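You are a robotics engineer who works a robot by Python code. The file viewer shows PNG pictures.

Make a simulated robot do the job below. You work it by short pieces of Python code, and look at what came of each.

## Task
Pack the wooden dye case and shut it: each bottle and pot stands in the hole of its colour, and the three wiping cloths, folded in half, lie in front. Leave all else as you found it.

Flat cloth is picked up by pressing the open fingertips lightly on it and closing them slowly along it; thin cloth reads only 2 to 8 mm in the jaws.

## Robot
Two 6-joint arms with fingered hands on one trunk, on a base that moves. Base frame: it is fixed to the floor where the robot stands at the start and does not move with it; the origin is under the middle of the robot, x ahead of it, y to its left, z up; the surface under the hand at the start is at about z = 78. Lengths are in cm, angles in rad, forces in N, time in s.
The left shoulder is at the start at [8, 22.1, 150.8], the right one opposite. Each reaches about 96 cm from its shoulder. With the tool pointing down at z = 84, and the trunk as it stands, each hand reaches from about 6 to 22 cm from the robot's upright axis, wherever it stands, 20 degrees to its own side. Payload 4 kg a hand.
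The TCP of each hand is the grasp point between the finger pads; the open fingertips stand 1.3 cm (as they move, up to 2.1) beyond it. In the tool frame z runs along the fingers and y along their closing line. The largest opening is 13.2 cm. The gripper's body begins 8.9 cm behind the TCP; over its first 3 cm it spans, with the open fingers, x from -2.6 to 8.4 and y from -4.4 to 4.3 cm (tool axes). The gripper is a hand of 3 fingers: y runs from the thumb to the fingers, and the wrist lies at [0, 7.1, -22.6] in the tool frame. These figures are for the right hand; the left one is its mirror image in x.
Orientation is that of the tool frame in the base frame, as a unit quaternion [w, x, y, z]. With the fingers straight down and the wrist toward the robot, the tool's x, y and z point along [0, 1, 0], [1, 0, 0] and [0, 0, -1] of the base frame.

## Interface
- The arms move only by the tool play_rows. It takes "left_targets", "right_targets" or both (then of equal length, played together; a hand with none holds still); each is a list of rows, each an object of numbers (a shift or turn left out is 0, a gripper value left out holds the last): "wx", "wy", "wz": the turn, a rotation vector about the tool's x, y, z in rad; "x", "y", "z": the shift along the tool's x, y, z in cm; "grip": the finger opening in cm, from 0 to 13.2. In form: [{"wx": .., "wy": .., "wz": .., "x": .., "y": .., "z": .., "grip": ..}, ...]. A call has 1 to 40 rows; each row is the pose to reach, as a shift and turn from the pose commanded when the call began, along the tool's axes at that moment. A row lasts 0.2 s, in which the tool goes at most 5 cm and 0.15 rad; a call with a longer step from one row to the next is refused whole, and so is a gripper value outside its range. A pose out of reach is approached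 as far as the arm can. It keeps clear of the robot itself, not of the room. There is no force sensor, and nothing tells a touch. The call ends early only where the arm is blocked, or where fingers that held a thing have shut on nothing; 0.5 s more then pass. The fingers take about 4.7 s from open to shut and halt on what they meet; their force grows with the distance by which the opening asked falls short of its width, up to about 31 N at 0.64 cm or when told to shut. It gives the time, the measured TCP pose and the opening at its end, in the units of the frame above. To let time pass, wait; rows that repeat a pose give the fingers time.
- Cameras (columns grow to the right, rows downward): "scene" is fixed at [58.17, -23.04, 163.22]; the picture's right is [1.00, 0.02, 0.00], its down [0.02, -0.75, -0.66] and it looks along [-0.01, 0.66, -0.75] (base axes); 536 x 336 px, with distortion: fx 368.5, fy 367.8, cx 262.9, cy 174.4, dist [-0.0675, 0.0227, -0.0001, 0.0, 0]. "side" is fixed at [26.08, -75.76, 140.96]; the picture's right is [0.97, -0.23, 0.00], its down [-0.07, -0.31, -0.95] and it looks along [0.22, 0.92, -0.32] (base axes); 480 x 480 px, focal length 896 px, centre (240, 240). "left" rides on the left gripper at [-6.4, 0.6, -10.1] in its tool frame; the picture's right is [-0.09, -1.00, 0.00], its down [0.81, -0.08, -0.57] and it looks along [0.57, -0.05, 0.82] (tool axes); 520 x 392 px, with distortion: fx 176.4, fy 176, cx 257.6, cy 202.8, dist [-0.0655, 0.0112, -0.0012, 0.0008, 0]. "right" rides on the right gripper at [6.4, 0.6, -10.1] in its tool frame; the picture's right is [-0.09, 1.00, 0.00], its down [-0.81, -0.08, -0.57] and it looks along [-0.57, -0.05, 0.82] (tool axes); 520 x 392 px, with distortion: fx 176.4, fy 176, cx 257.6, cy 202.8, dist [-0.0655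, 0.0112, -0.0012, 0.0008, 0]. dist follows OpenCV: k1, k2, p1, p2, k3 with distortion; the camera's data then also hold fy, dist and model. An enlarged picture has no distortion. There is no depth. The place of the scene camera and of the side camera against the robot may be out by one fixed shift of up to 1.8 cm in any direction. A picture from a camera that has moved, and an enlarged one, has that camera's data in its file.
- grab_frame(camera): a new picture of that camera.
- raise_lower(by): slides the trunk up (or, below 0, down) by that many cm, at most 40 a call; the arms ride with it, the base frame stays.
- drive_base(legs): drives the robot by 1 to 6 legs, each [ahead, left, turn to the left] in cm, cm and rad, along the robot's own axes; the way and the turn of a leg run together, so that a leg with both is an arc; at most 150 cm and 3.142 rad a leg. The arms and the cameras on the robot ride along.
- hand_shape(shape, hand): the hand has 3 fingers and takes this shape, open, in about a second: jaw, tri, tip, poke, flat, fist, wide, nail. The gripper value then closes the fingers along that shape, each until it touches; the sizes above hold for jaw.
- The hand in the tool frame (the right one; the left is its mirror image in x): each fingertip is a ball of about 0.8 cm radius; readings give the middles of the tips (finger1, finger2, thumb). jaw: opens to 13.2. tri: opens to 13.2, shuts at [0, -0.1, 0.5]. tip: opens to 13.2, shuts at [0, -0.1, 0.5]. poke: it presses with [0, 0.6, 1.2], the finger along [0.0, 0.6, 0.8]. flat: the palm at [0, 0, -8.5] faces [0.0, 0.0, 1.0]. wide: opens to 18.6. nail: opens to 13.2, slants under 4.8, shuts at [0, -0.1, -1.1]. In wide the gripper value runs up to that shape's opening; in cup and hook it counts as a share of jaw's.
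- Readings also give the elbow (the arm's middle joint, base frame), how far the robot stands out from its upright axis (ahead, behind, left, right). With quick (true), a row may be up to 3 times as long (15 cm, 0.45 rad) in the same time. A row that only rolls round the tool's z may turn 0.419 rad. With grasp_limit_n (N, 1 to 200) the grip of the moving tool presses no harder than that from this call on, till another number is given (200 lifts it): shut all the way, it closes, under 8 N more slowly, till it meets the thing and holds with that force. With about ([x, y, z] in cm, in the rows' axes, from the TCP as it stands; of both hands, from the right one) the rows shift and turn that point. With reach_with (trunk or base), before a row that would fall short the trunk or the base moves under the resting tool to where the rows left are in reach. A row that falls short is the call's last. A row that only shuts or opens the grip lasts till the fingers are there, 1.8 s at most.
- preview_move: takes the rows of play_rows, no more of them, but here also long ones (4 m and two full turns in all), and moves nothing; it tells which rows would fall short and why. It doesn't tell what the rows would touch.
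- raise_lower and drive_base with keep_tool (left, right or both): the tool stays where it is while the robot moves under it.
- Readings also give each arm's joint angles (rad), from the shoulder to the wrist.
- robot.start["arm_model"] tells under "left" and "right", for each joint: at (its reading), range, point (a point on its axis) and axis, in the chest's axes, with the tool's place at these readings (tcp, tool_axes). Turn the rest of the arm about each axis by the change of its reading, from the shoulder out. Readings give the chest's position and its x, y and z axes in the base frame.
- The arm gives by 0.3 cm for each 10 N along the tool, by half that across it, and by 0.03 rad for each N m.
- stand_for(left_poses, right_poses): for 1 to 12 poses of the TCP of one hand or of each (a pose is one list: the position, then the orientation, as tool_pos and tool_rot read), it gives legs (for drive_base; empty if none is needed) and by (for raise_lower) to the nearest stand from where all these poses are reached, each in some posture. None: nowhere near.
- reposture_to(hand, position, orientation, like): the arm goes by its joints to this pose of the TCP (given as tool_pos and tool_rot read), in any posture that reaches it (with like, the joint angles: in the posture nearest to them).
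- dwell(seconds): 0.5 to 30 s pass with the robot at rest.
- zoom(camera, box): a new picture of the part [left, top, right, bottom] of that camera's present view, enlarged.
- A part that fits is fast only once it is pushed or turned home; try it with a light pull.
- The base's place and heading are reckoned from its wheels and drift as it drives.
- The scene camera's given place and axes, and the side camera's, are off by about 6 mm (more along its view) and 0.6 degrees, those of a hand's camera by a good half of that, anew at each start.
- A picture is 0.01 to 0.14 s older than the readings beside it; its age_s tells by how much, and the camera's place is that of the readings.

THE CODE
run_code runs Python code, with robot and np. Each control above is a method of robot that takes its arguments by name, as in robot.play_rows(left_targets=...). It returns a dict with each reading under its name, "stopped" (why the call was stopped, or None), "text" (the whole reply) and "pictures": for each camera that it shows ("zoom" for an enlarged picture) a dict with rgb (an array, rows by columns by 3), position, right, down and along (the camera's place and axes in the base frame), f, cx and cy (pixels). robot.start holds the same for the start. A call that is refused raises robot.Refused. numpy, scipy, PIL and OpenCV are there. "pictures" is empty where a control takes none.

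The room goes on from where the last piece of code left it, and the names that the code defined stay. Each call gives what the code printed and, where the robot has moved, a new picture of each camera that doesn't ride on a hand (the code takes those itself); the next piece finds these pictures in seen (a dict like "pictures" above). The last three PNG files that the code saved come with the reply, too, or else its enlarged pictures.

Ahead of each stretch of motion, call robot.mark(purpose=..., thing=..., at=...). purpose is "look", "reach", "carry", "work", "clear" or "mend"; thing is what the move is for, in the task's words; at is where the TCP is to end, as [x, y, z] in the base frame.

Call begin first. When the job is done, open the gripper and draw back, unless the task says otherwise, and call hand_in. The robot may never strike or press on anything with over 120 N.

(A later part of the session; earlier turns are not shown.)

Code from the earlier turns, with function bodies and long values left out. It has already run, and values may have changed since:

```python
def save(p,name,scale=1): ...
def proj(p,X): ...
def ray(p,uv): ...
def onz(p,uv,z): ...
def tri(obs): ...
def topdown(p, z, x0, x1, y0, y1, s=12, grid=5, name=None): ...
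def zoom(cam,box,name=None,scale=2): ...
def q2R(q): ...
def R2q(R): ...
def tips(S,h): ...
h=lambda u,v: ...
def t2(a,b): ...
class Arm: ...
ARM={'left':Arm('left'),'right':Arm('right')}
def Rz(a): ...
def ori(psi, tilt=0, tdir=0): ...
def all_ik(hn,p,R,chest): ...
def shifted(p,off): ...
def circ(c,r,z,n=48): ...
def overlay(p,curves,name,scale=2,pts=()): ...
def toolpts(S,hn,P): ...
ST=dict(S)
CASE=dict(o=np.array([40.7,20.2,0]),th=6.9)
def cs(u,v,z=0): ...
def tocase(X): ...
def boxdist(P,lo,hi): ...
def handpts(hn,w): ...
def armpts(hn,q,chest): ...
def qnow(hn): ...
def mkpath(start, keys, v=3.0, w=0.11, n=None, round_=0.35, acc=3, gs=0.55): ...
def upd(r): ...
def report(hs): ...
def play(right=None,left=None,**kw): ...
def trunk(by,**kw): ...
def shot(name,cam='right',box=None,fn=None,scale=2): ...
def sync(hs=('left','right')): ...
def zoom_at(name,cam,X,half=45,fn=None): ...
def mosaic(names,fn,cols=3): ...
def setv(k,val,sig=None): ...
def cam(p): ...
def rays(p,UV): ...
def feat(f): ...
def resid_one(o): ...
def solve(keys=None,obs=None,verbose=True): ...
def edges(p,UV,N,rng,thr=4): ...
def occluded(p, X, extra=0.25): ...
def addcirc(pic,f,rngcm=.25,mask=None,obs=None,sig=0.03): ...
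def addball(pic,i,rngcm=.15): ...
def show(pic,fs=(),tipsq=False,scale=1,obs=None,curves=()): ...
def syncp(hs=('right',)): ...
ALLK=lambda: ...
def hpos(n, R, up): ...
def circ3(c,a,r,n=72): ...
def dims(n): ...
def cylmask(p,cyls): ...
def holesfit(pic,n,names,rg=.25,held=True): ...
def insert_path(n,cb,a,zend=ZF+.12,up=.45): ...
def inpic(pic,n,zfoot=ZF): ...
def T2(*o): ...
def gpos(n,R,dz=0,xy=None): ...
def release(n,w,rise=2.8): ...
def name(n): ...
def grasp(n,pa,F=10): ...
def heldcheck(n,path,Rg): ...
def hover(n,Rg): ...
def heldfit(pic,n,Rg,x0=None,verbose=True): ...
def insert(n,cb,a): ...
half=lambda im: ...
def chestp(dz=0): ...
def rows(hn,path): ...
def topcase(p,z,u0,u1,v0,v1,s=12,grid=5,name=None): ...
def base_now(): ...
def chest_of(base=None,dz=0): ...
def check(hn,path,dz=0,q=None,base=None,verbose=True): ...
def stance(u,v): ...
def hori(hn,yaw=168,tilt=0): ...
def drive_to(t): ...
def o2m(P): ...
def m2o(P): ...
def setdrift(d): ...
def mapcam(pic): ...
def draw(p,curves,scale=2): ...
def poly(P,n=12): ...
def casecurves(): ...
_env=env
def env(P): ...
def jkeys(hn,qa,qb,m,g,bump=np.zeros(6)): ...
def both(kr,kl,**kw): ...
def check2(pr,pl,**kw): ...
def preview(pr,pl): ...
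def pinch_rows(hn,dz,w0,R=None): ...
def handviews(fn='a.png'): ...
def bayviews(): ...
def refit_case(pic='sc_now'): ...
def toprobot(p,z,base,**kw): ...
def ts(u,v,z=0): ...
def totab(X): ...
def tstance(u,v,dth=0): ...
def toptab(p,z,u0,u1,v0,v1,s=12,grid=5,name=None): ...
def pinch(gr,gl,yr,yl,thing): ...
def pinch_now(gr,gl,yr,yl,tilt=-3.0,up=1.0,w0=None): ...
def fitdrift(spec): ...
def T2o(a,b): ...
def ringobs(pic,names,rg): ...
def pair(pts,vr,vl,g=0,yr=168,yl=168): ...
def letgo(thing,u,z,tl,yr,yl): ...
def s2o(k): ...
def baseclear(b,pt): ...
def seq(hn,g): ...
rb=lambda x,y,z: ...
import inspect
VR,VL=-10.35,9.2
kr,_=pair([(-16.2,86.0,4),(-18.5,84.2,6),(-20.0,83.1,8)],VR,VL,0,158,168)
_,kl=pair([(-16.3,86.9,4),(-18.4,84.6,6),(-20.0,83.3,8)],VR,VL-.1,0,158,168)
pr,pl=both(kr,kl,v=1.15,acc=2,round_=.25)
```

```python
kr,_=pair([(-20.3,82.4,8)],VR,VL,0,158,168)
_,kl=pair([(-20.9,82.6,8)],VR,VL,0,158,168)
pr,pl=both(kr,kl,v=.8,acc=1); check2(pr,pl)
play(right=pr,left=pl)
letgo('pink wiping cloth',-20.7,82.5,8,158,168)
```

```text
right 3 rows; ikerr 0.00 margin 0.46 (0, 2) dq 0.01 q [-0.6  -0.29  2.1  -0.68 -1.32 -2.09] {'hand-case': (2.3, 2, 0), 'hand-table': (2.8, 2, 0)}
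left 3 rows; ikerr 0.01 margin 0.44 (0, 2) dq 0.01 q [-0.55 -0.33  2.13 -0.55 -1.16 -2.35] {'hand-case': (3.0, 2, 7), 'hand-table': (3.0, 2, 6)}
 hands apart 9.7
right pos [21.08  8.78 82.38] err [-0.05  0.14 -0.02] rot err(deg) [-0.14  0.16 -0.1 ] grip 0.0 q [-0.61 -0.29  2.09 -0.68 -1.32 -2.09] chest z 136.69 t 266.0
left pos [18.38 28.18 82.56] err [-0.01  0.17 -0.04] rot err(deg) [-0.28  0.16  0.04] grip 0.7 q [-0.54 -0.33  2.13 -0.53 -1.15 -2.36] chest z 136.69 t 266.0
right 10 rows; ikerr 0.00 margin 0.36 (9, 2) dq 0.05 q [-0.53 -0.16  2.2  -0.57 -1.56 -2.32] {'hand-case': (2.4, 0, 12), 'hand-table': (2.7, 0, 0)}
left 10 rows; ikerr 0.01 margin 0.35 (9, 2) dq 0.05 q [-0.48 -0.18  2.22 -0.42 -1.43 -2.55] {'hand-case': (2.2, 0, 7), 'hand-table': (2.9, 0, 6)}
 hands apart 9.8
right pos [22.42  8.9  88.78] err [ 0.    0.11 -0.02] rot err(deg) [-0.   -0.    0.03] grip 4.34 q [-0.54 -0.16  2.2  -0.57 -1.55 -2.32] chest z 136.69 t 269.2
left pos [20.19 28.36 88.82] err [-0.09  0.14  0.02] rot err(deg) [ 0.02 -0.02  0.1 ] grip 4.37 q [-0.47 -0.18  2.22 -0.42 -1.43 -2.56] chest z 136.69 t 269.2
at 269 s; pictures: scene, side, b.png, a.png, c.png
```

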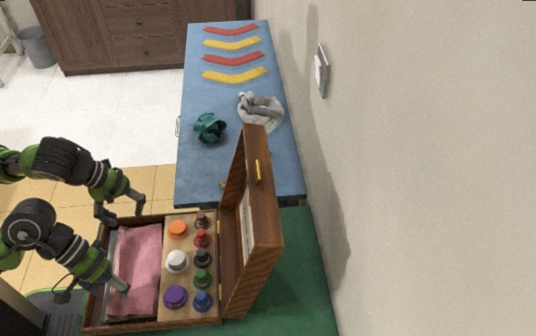

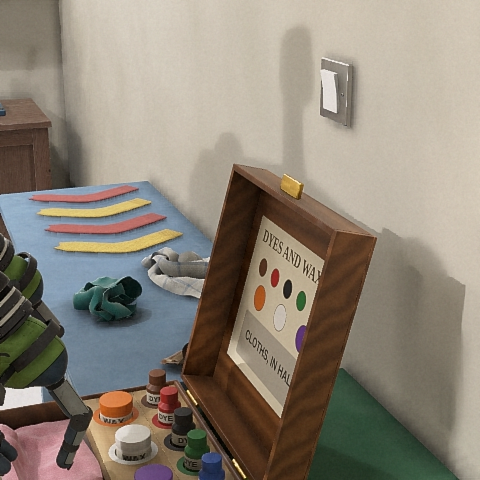

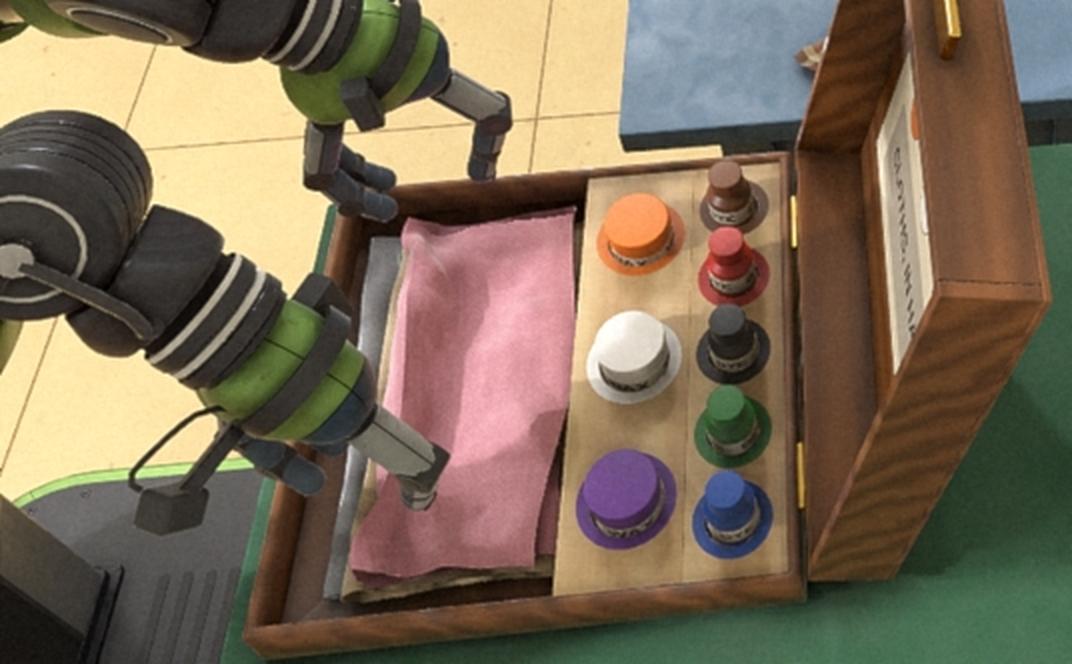

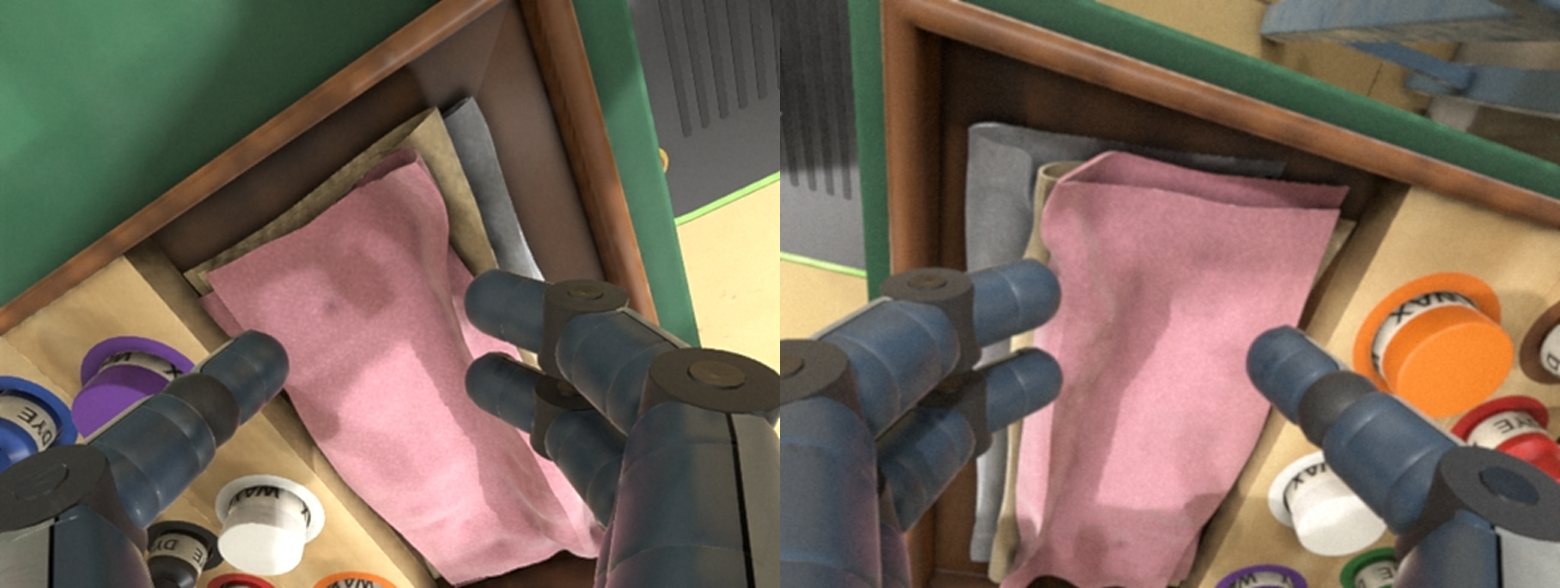

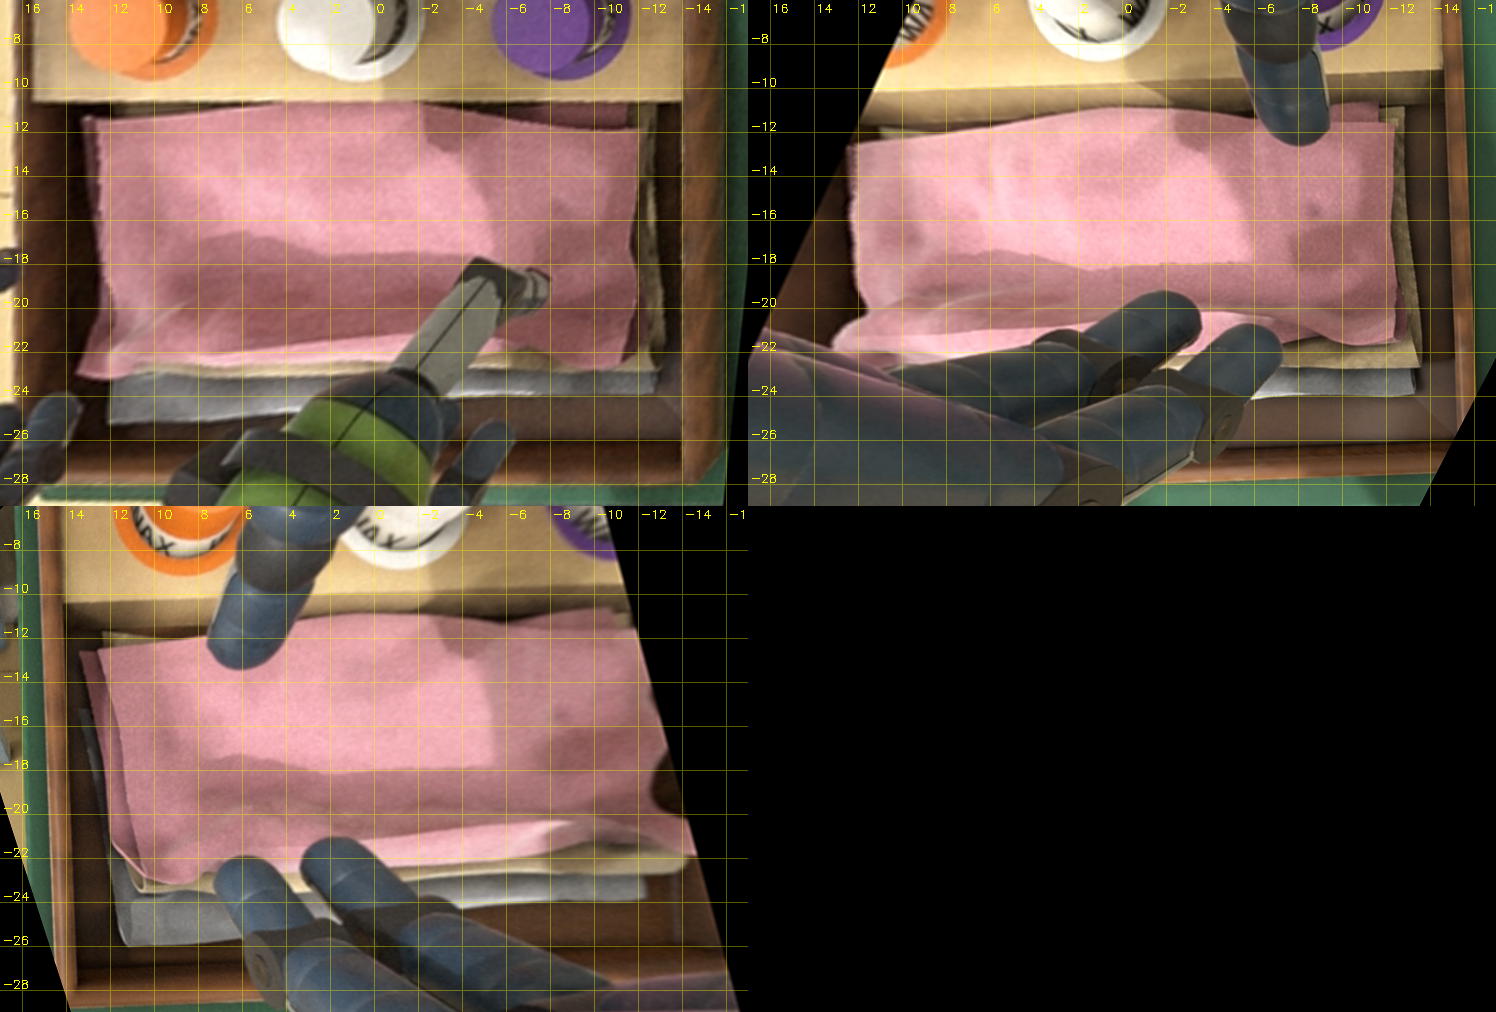

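```python
shot('zL','left',[190,100,290,180],'a.png')
shot('zR','right',[230,90,330,170],'b.png')
shot('sc2','scene',[85,205,185,330],'c.png')
```

```text
at 269 s; pictures: a.png, b.png, c.png
```

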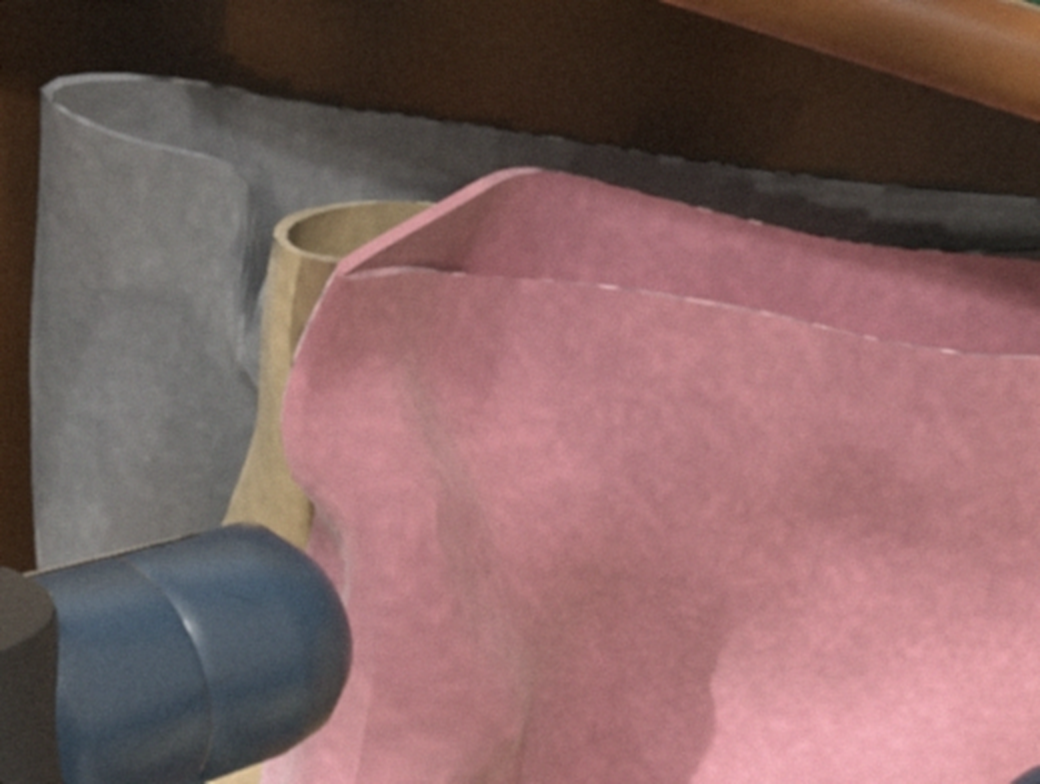

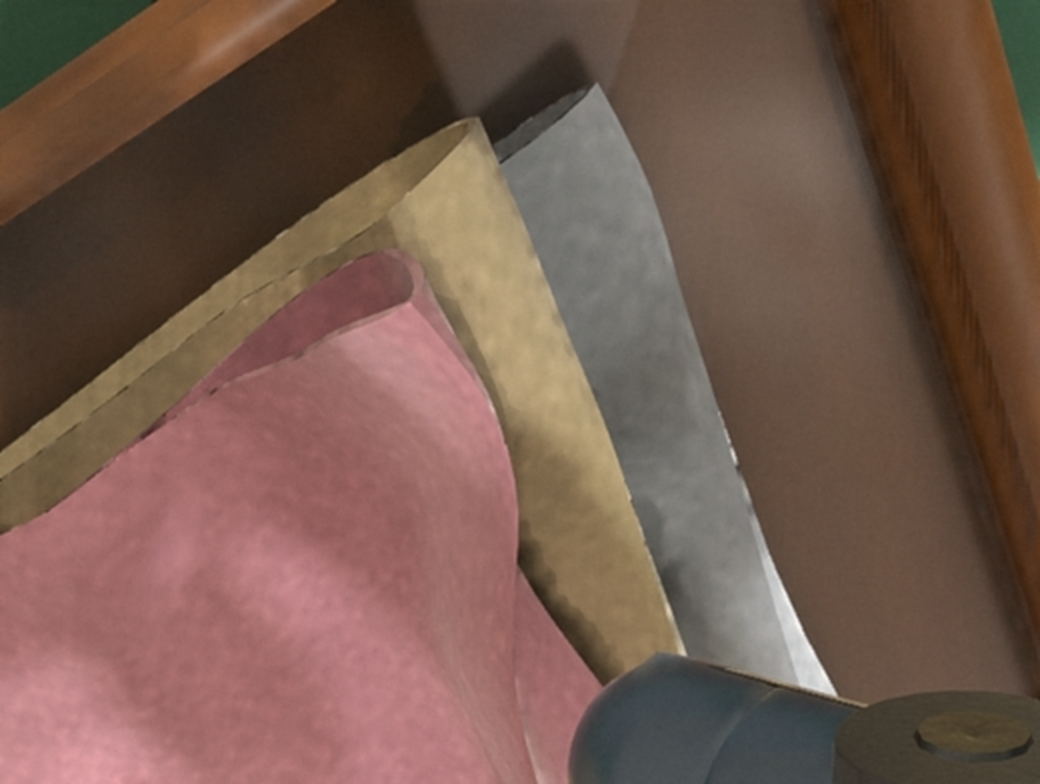

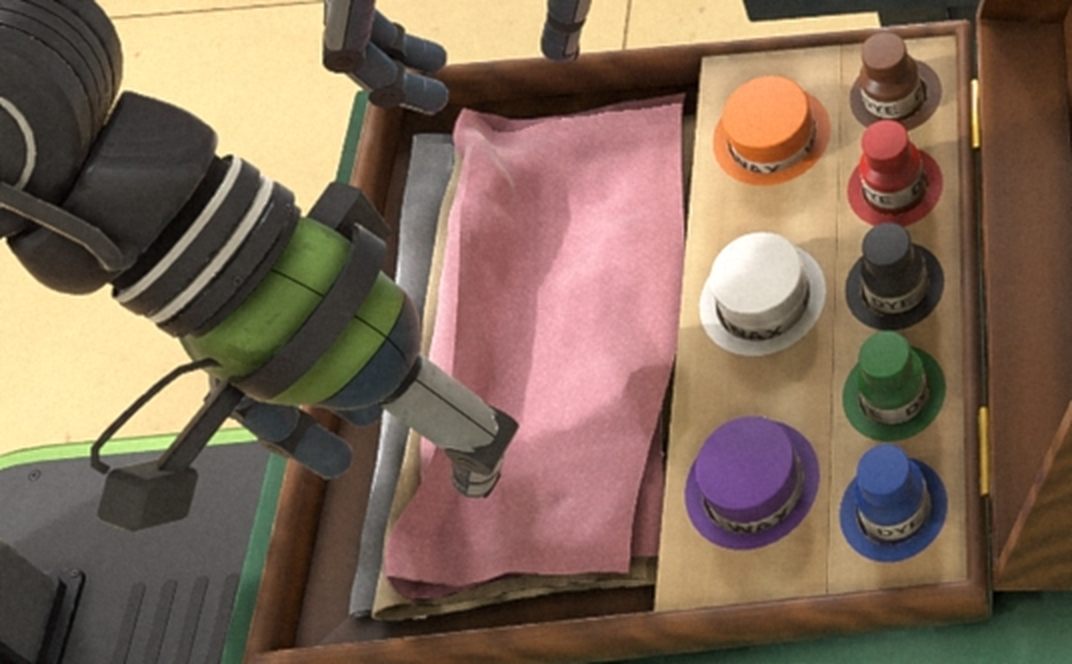

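```python
print('Lfold top',T2o(('zL',(340,275)),('sc2',(463,109))))
print('Rfold top',T2o(('zR',(413,302)),('sc2',(386,574))))
print('Rfold bottom',T2o(('zR',(385,252)),('sc2',(400,595))))
print('farR',T2o(('bR',(207/1.5*2,271/1.5*2)),('sc2',(629,572))))
print('farL',T2o(('bL',((1341-780)/1.5*2,210/1.5*2)),('sc2',(682,103))))
print('nearL',T2o(('bL',((1349-780)/1.5*2,186/1.5*2)),('sc2',(683,94))))
```

```text
Lfold top (array([-22.1 ,  11.23,  82.65]), array([0.41, 0.41]))
Rfold top (array([-21.4 , -12.6 ,  82.71]), array([0.22, 0.22]))
Rfold bottom (array([-21.26, -12.89,  81.09]), array([0.19, 0.19]))
farR (array([-11.81, -12.34,  79.71]), array([0.13, 0.13]))
farL (array([-11.84,  12.74,  78.95]), array([0.39, 0.39]))
nearL (array([-11.89,  13.57,  78.61]), array([0.35, 0.35]))
at 269 s; pictures: none, as the robot has not moved
```

```python
shot('tS','scene',[215,118,305,194],'a.png')
shot('tD','side',[255,150,335,230],'b.png')
shot('hD','side',[160,360,280,480],'c.png')
```

```text
at 269 s; pictures: a.png, b.png, c.png
```

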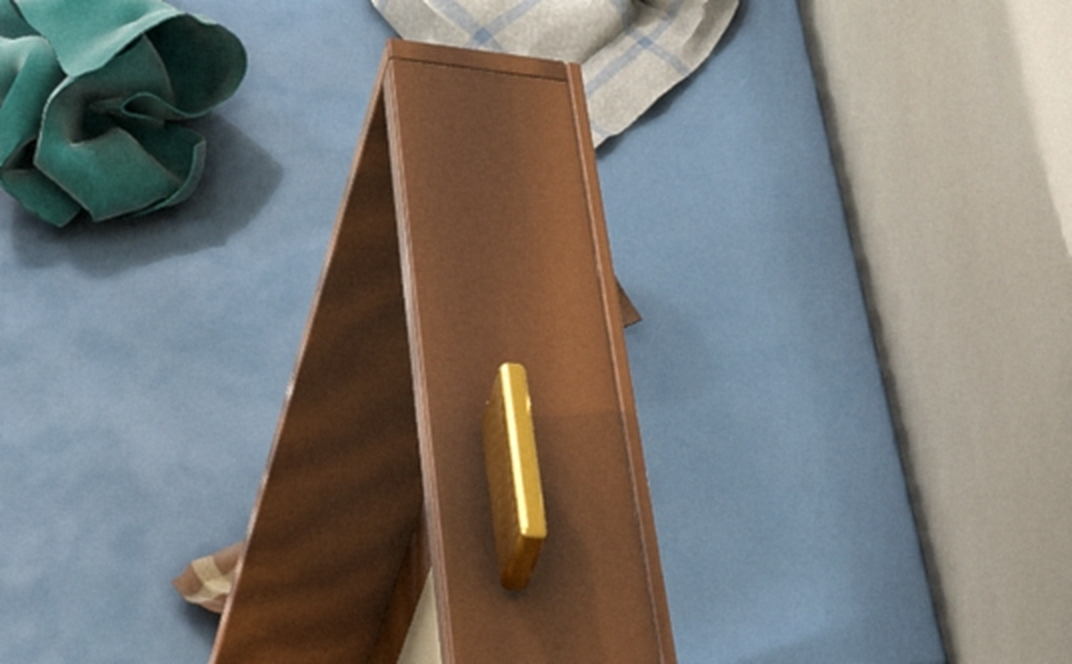

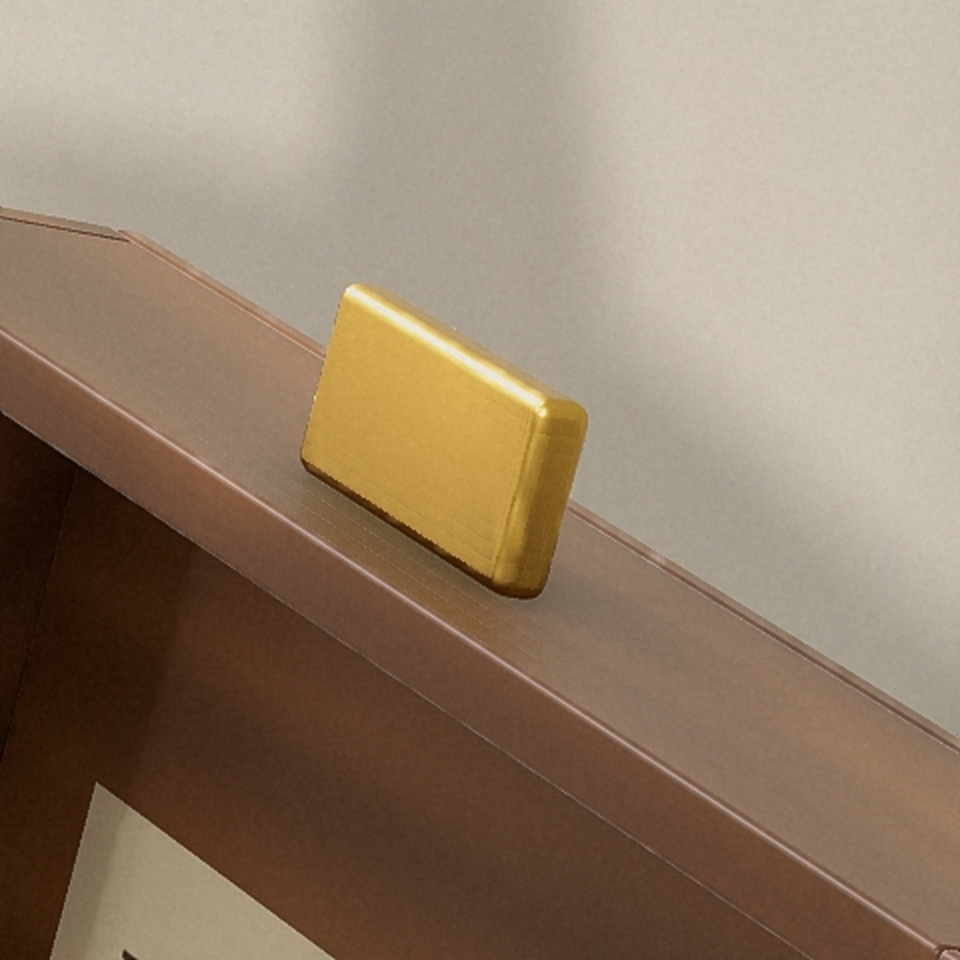

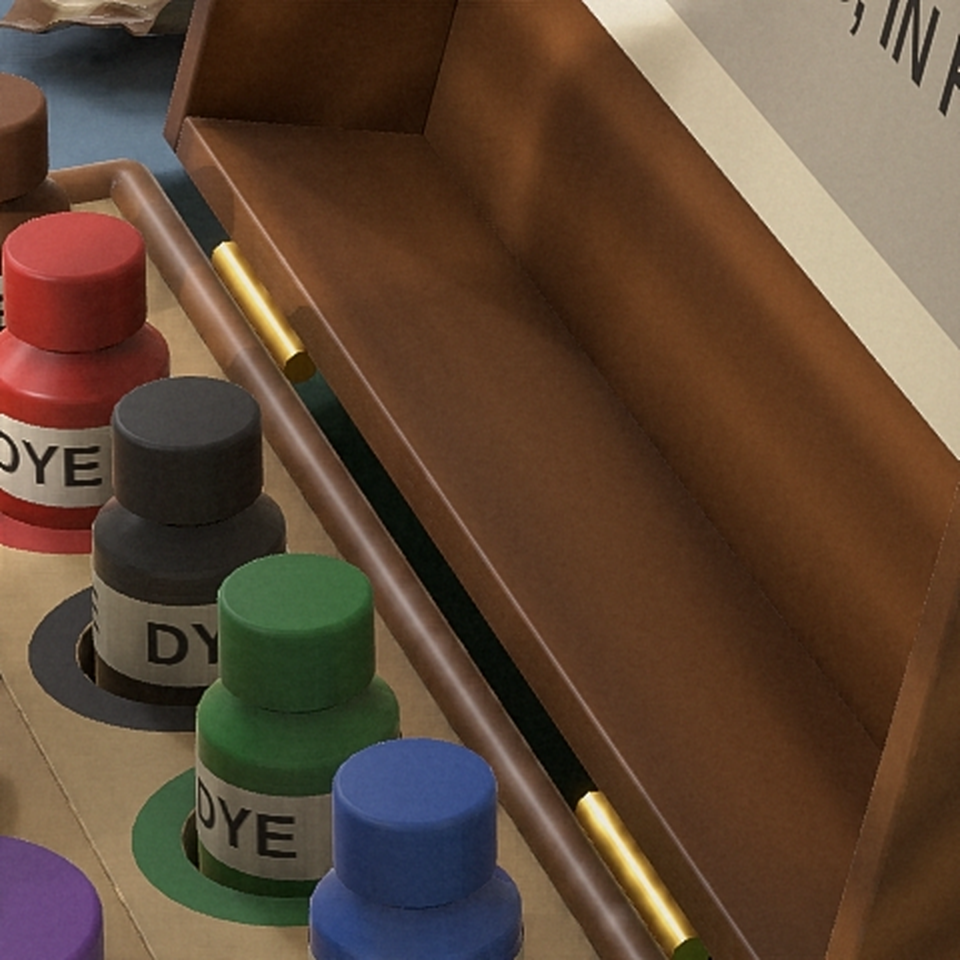

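```python
shot('hS','scene',[185,208,255,322],'a.png')
shot('lD','side',[220,150,390,320],'b.png')
shot('lS','scene',[190,115,330,325],'c.png')
print('tab top right',T2o(('tS',(536,537)),('tD',(562,405))))
print('tab top left',T2o(('tS',(512,364)),('tD',(362,285))))
print('tab base right',T2o(('tS',(515,590)),('tD',(521,596))))
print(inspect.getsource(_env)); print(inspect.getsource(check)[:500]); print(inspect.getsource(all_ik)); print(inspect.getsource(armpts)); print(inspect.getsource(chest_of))
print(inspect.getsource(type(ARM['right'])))
```

```text
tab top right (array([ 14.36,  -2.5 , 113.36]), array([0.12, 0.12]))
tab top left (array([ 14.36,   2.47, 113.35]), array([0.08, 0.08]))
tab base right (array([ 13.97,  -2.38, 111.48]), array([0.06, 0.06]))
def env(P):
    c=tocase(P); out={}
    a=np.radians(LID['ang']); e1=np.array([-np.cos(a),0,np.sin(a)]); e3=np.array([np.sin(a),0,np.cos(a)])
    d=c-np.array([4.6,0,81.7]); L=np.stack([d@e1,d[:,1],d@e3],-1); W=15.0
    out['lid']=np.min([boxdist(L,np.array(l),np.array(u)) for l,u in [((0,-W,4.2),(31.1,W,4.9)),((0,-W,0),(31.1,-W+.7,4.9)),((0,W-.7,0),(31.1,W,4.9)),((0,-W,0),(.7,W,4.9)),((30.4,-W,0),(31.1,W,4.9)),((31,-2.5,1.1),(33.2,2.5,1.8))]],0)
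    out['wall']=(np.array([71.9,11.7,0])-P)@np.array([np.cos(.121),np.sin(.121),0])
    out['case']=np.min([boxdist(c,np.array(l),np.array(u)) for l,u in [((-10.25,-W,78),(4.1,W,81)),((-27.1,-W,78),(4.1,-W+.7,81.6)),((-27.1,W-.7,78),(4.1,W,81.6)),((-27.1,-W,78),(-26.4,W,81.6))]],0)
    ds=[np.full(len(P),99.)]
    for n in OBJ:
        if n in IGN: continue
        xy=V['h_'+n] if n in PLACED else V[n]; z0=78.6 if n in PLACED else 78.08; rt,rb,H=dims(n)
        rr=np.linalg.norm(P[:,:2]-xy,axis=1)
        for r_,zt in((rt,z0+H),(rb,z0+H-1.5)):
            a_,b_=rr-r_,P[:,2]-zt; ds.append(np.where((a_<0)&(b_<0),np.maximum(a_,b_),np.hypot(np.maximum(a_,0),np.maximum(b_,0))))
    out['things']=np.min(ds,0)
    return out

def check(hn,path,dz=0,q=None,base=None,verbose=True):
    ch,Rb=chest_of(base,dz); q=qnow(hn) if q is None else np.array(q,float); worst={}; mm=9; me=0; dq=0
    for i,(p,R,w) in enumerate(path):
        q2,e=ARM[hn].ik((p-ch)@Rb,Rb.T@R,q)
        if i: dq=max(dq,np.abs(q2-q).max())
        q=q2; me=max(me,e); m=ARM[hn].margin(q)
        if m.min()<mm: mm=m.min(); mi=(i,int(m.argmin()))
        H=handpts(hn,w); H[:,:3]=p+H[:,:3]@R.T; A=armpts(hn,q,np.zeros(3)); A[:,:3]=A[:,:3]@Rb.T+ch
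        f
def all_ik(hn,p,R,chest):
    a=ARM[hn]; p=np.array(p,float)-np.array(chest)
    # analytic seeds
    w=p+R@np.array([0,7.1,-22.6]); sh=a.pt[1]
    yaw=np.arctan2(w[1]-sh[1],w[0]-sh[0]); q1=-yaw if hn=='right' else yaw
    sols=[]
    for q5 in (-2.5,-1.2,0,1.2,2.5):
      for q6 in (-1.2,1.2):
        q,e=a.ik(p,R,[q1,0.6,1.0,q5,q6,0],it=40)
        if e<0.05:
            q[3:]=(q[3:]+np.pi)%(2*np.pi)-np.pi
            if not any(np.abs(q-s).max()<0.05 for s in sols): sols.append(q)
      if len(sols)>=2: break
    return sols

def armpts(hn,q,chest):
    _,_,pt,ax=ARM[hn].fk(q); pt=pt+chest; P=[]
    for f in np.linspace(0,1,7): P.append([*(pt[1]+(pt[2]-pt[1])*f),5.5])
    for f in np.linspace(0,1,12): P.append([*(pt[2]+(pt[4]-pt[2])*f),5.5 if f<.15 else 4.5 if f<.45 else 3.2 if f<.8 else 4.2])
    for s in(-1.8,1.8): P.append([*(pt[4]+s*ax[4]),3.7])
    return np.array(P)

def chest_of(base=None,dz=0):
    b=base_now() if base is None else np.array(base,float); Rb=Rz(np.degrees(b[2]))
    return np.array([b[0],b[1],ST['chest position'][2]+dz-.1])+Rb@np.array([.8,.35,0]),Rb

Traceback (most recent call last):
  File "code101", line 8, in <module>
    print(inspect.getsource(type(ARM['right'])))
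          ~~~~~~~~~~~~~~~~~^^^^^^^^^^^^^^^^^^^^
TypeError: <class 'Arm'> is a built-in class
at 269 s; pictures: a.png, b.png, c.png
```

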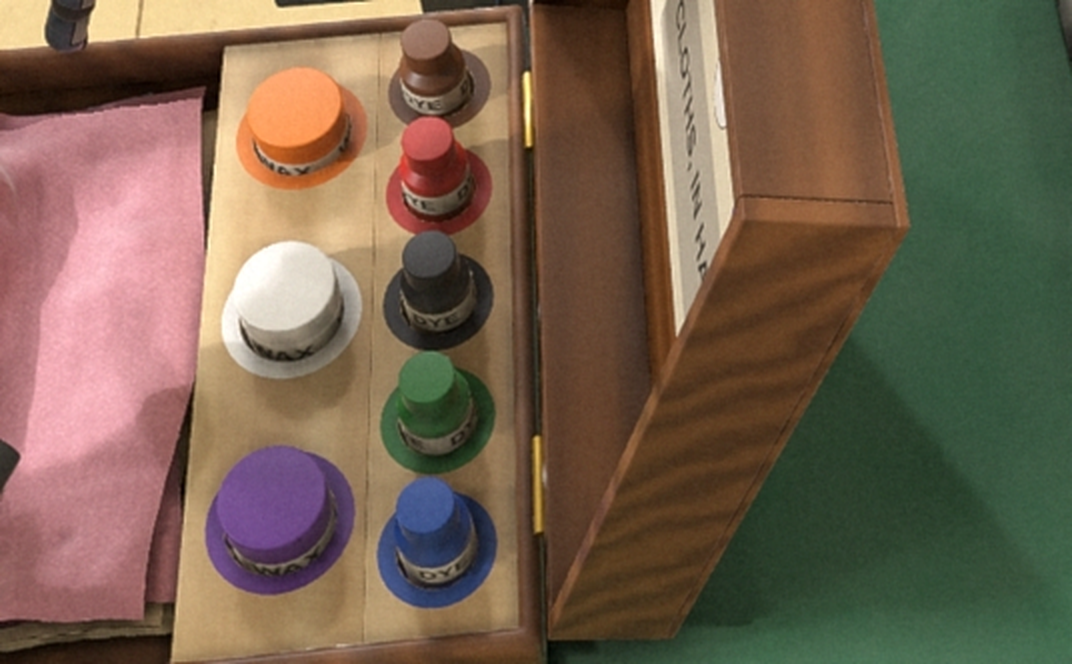

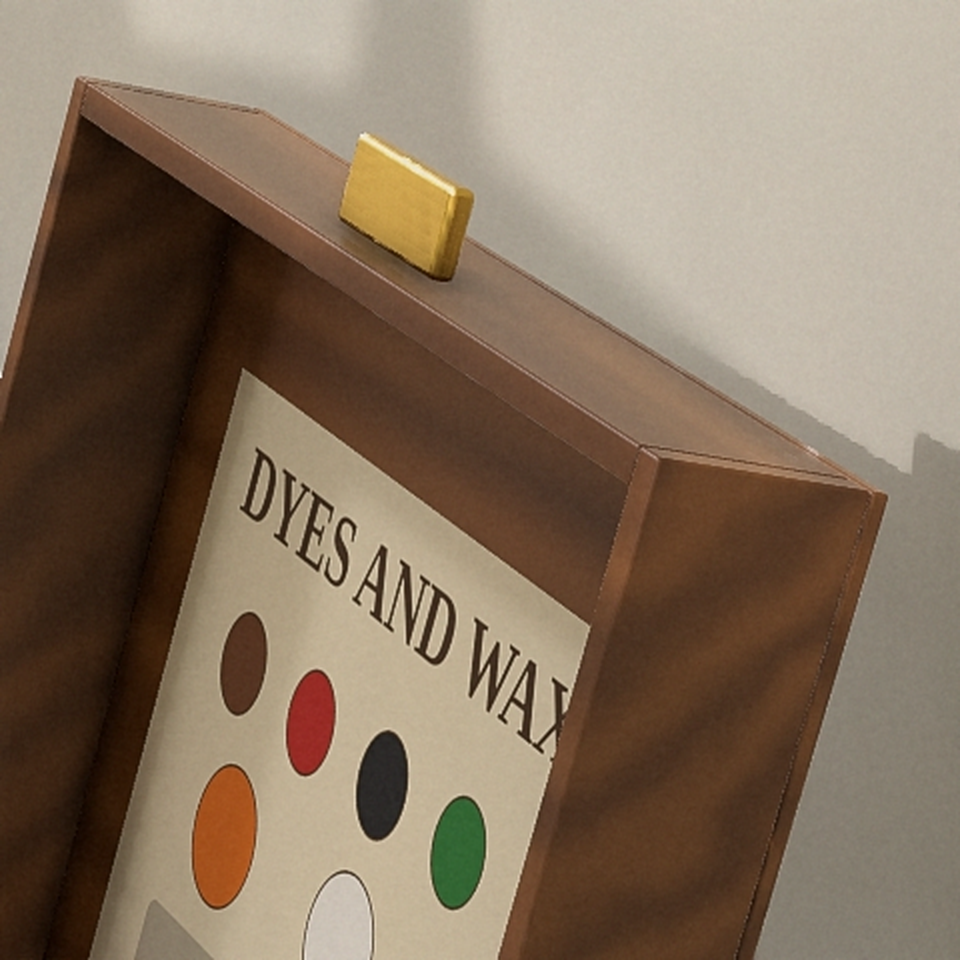

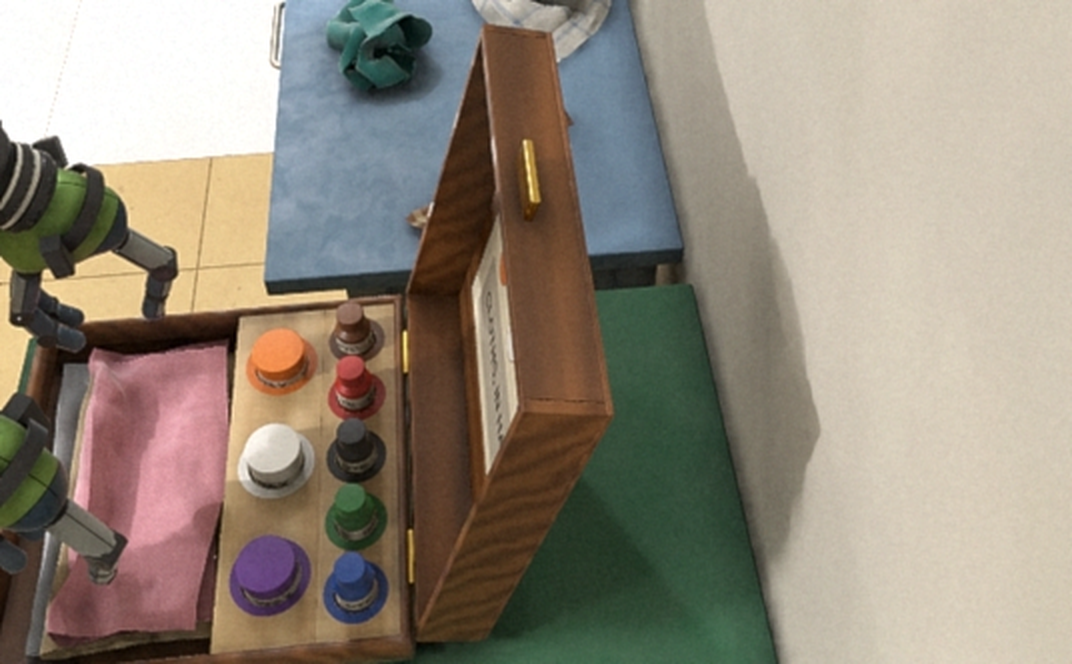

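```python
print('hingeL near end',T2o(('hS',(530,146)),('hD',(300,366))))
print('hingeL far end',T2o(('hS',(528,74)),('hD',(226,256))))
print('hingeR far end',T2o(('hS',(538,440)),('hD',(591,806))))
print('hingeR near end',T2o(('hS',(540,529)),('hD',(690,950))))
print('lid top rim right',T2o(('hS',(745,221)),('lD',(657,458))))
print('lid top back right',T2o(('hS',(909,227)),('lD',(887,495))))
print('lid top rim left',T2o(('tS',(389,41)),('lD',(79,77))))
print('lid bottom rim left',T2o(('lS',(408,293)),('hD',(165,135))))
A=ARM['right']; print(A.__dict__.keys())
for hn in('right','left'):
    m=robot.start['arm_model'][hn]
    print(hn,m if hn=='right' else '')
print({k:v for k,v in ST.items() if k not in('text','pictures')})
print(tocase(np.r_[base_now()[:2],0]),CASE)
```

```text
hingeL near end (array([ 4.24,  7.17, 81.3 ]), array([0.04, 0.04]))
hingeL far end (array([ 4.23, 11.14, 81.32]), array([0.02, 0.02]))
hingeR far end (array([ 4.19, -7.1 , 81.45]), array([0.03, 0.03]))
hingeR near end (array([  4.23, -10.89,  81.37]), array([0.05, 0.05]))
lid top rim right (array([ 12.48, -15.28, 111.81]), array([0.1, 0.1]))
lid top back right (array([ 17.24, -15.27, 110.56]), array([0.05, 0.05]))
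lid top rim left (array([ 12.48,  15.25, 111.75]), array([0.06, 0.06]))
lid bottom rim left (array([ 4.47, 15.17, 81.56]), array([0.09, 0.09]))
dict_keys(['idx', 'at', 'rng', 'pt', 'ax', 'tcp', 'R0'])
right {'at': [-0.3824, 1.01124, 0.0, 0.28885, 0.26023, -1.94918, 0.39602], 'range': [[-1.8675, 1.8675], [-1.15192, 2.16421], [0.0, 0.0], [0.03491, 2.56563], [-2.86234, 2.86234], [-2.00713, 2.00713], [-3.00197, 3.00197]], 'point': [[7.46, -22.38, 10.36], [7.49, -22.36, 0.0], [16.36, -18.79, -5.94], [38.9, -9.72, -16.56], [47.77, -6.15, -23.11], [68.58, 2.22, -29.24], [64.1, 2.23, -34.62]], 'axis': [[0.0034, 0.0018, -1.0], [0.3731, -0.9278, -0.0004], [0.0, 0.0, 0.0], [0.3731, -0.9278, -0.0004], [0.8949, 0.36, -0.2637], [0.2976, -0.9218, -0.2486], [-0.6397, 0.0008, -0.7687]], 'slides': [False, False, False, False, False, False, False], 'tcp': [61.6, 2.26, -51.83], 'tool_axes': [[-0.0011, 1.0, 0.002], [1.0, 0.0011, 0.0041], [0.0041, 0.002, -1.0]]}
left 
{'stopped': None, 'time_s': 269.2, 'left_tool_pos': [20.19, 28.36, 88.82], 'left_tool_rot': [-0.012, 0.811, -0.585, 0.013], 'left_grip_width': 4.37, 'left_shape': 'jaw', 'left_fingertips': [[-1.2, 2.98, 0.67], [1.21, 3.07, 0.6], [0.02, -3.1, 0.45]], 'left_joint angles': [-0.475, -0.183, 0.0, 2.222, -0.417, -1.426, -2.559], 'left_elbow': [-18.0, 36.51, 99.1], 'right_tool_pos': [22.42, 8.9, 88.78], 'right_tool_rot': [0.015, -0.604, 0.797, -0.009], 'right_grip_width': 4.34, 'right_shape': 'jaw', 'right_fingertips': [[1.28, 2.98, 0.6], [-1.19, 3.01, 0.56], [-0.05, -3.16, 0.44]], 'right_joint angles': [-0.538, -0.157, 0.0, 2.197, -0.571, -1.555, -2.318], 'right_elbow': [-10.3, -9.6, 99.1], 'trunk travel left (down, up)': [-61.9, 22.1], 'robot x, y, heading': [-19.95, 12.44, 0.143], 'stands out': [49.0, 29.0, 32.0, 32.0], 'chest position':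 [-19.61, 12.49, 136.69], 'chest axes': [[0.9896, 0.1438, -0.0012], [-0.1438, 0.9896, -0.0001], [0.0011, 0.0003, 1.0]], 'arm_model': {'left': {'at': [0.71524, 0.64054, 0.0, 1.35315, -0.52744, -2.00259, -0.81332], 'range': [[-1.8675, 1.8675], [-1.15192, 2.16421], [0.0, 0.0], [0.03491, 2.56563], [-2.86234, 2.86234], [-2.00713, 2.00713], [-3.00197, 3.00197]], 'point': [[7.46, 21.79, 10.44], [7.49, 21.81, 0.08], [12.6, 26.23, -8.92], [26.8, 38.55, -27.63], [35.51, 46.12, -26.55], [51.48, 60.01, -16.93], [49.09, 62.16, -23.14]], 'axis': [[-0.0034, -0.0018, 1.0], [0.6559, -0.7549, 0.0008], [0.0, 0.0, 0.0], [0.6559, -0.7549, 0.0008], [-0.687, -0.5973, -0.4138], [0.7242, -0.516, -0.4574], [0.3417, -0.3076, 0.888]], 'slides': [False, False, False, False, False, False, False], 'tcp': [52.54, 68.31, -39.04], 'tool_axes': [[-0.0624, 0.9354, 0.348], [0.938, -0.0642, 0.3406], [0.341, 0.3477, -0.8734]]}, 'right': {'at': [-0.3824, 1.01124, 0.0, 0.28885, 0.26023, -1.94918, 0.39602], 'range': [[-1.8675, 1.8675], [-1.15192, 2.16421], [0.0, 0.0], [0.03491, 2.56563], [-2.86234, 2.86234], [-2.00713, 2.00713], [-3.00197, 3.00197]], 'point': [[7.46, -22.38, 10.36], [7.49, -22.36, 0.0], [16.36, -18.79, -5.94], [38.9, -9.72, -16.56], [47.77, -6.15, -23.11], [68.58, 2.22, -29.24], [64.1, 2.23, -34.62]], 'axis': [[0.0034, 0.0018, -1.0], [0.3731, -0.9278, -0.0004], [0.0, 0.0, 0.0], [0.3731, -0.9278, -0.0004], [0.8949, 0.36, -0.2637], [0.2976, -0.9218, -0.2486], [-0.6397, 0.0008, -0.7687]], 'slides': [False, False, False, False, False, False, False], 'tcp': [61.6, 2.26, -51.83], 'tool_axes': [[-0.0011, 1.0, 0.002], [1.0, 0.0011, 0.0041], [0.0041, 0.002, -1.0]]}}, "right joints allow a turn about the tool's z of": [0.698, -0.524], "left joints allow a turn about the tool's z of": [0.349, -0.873], 'stopped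 in row 11 (left hand)': 'the held thing left the tool; the commanded pose is now the measured one', 'stopped in row 2 (right hand)': 'the held thing left the tool; the commanded pose is now the measured one', 'stopped in row 12 (left hand)': 'the held thing left the tool; the commanded pose is now the measured one'}
[-60.71  -2.08   0.  ] {'o': array([40.17, 21.16,  0.  ]), 'th': np.float64(6.287169155857694)}
at 269 s; pictures: none, as the robot has not moved
```

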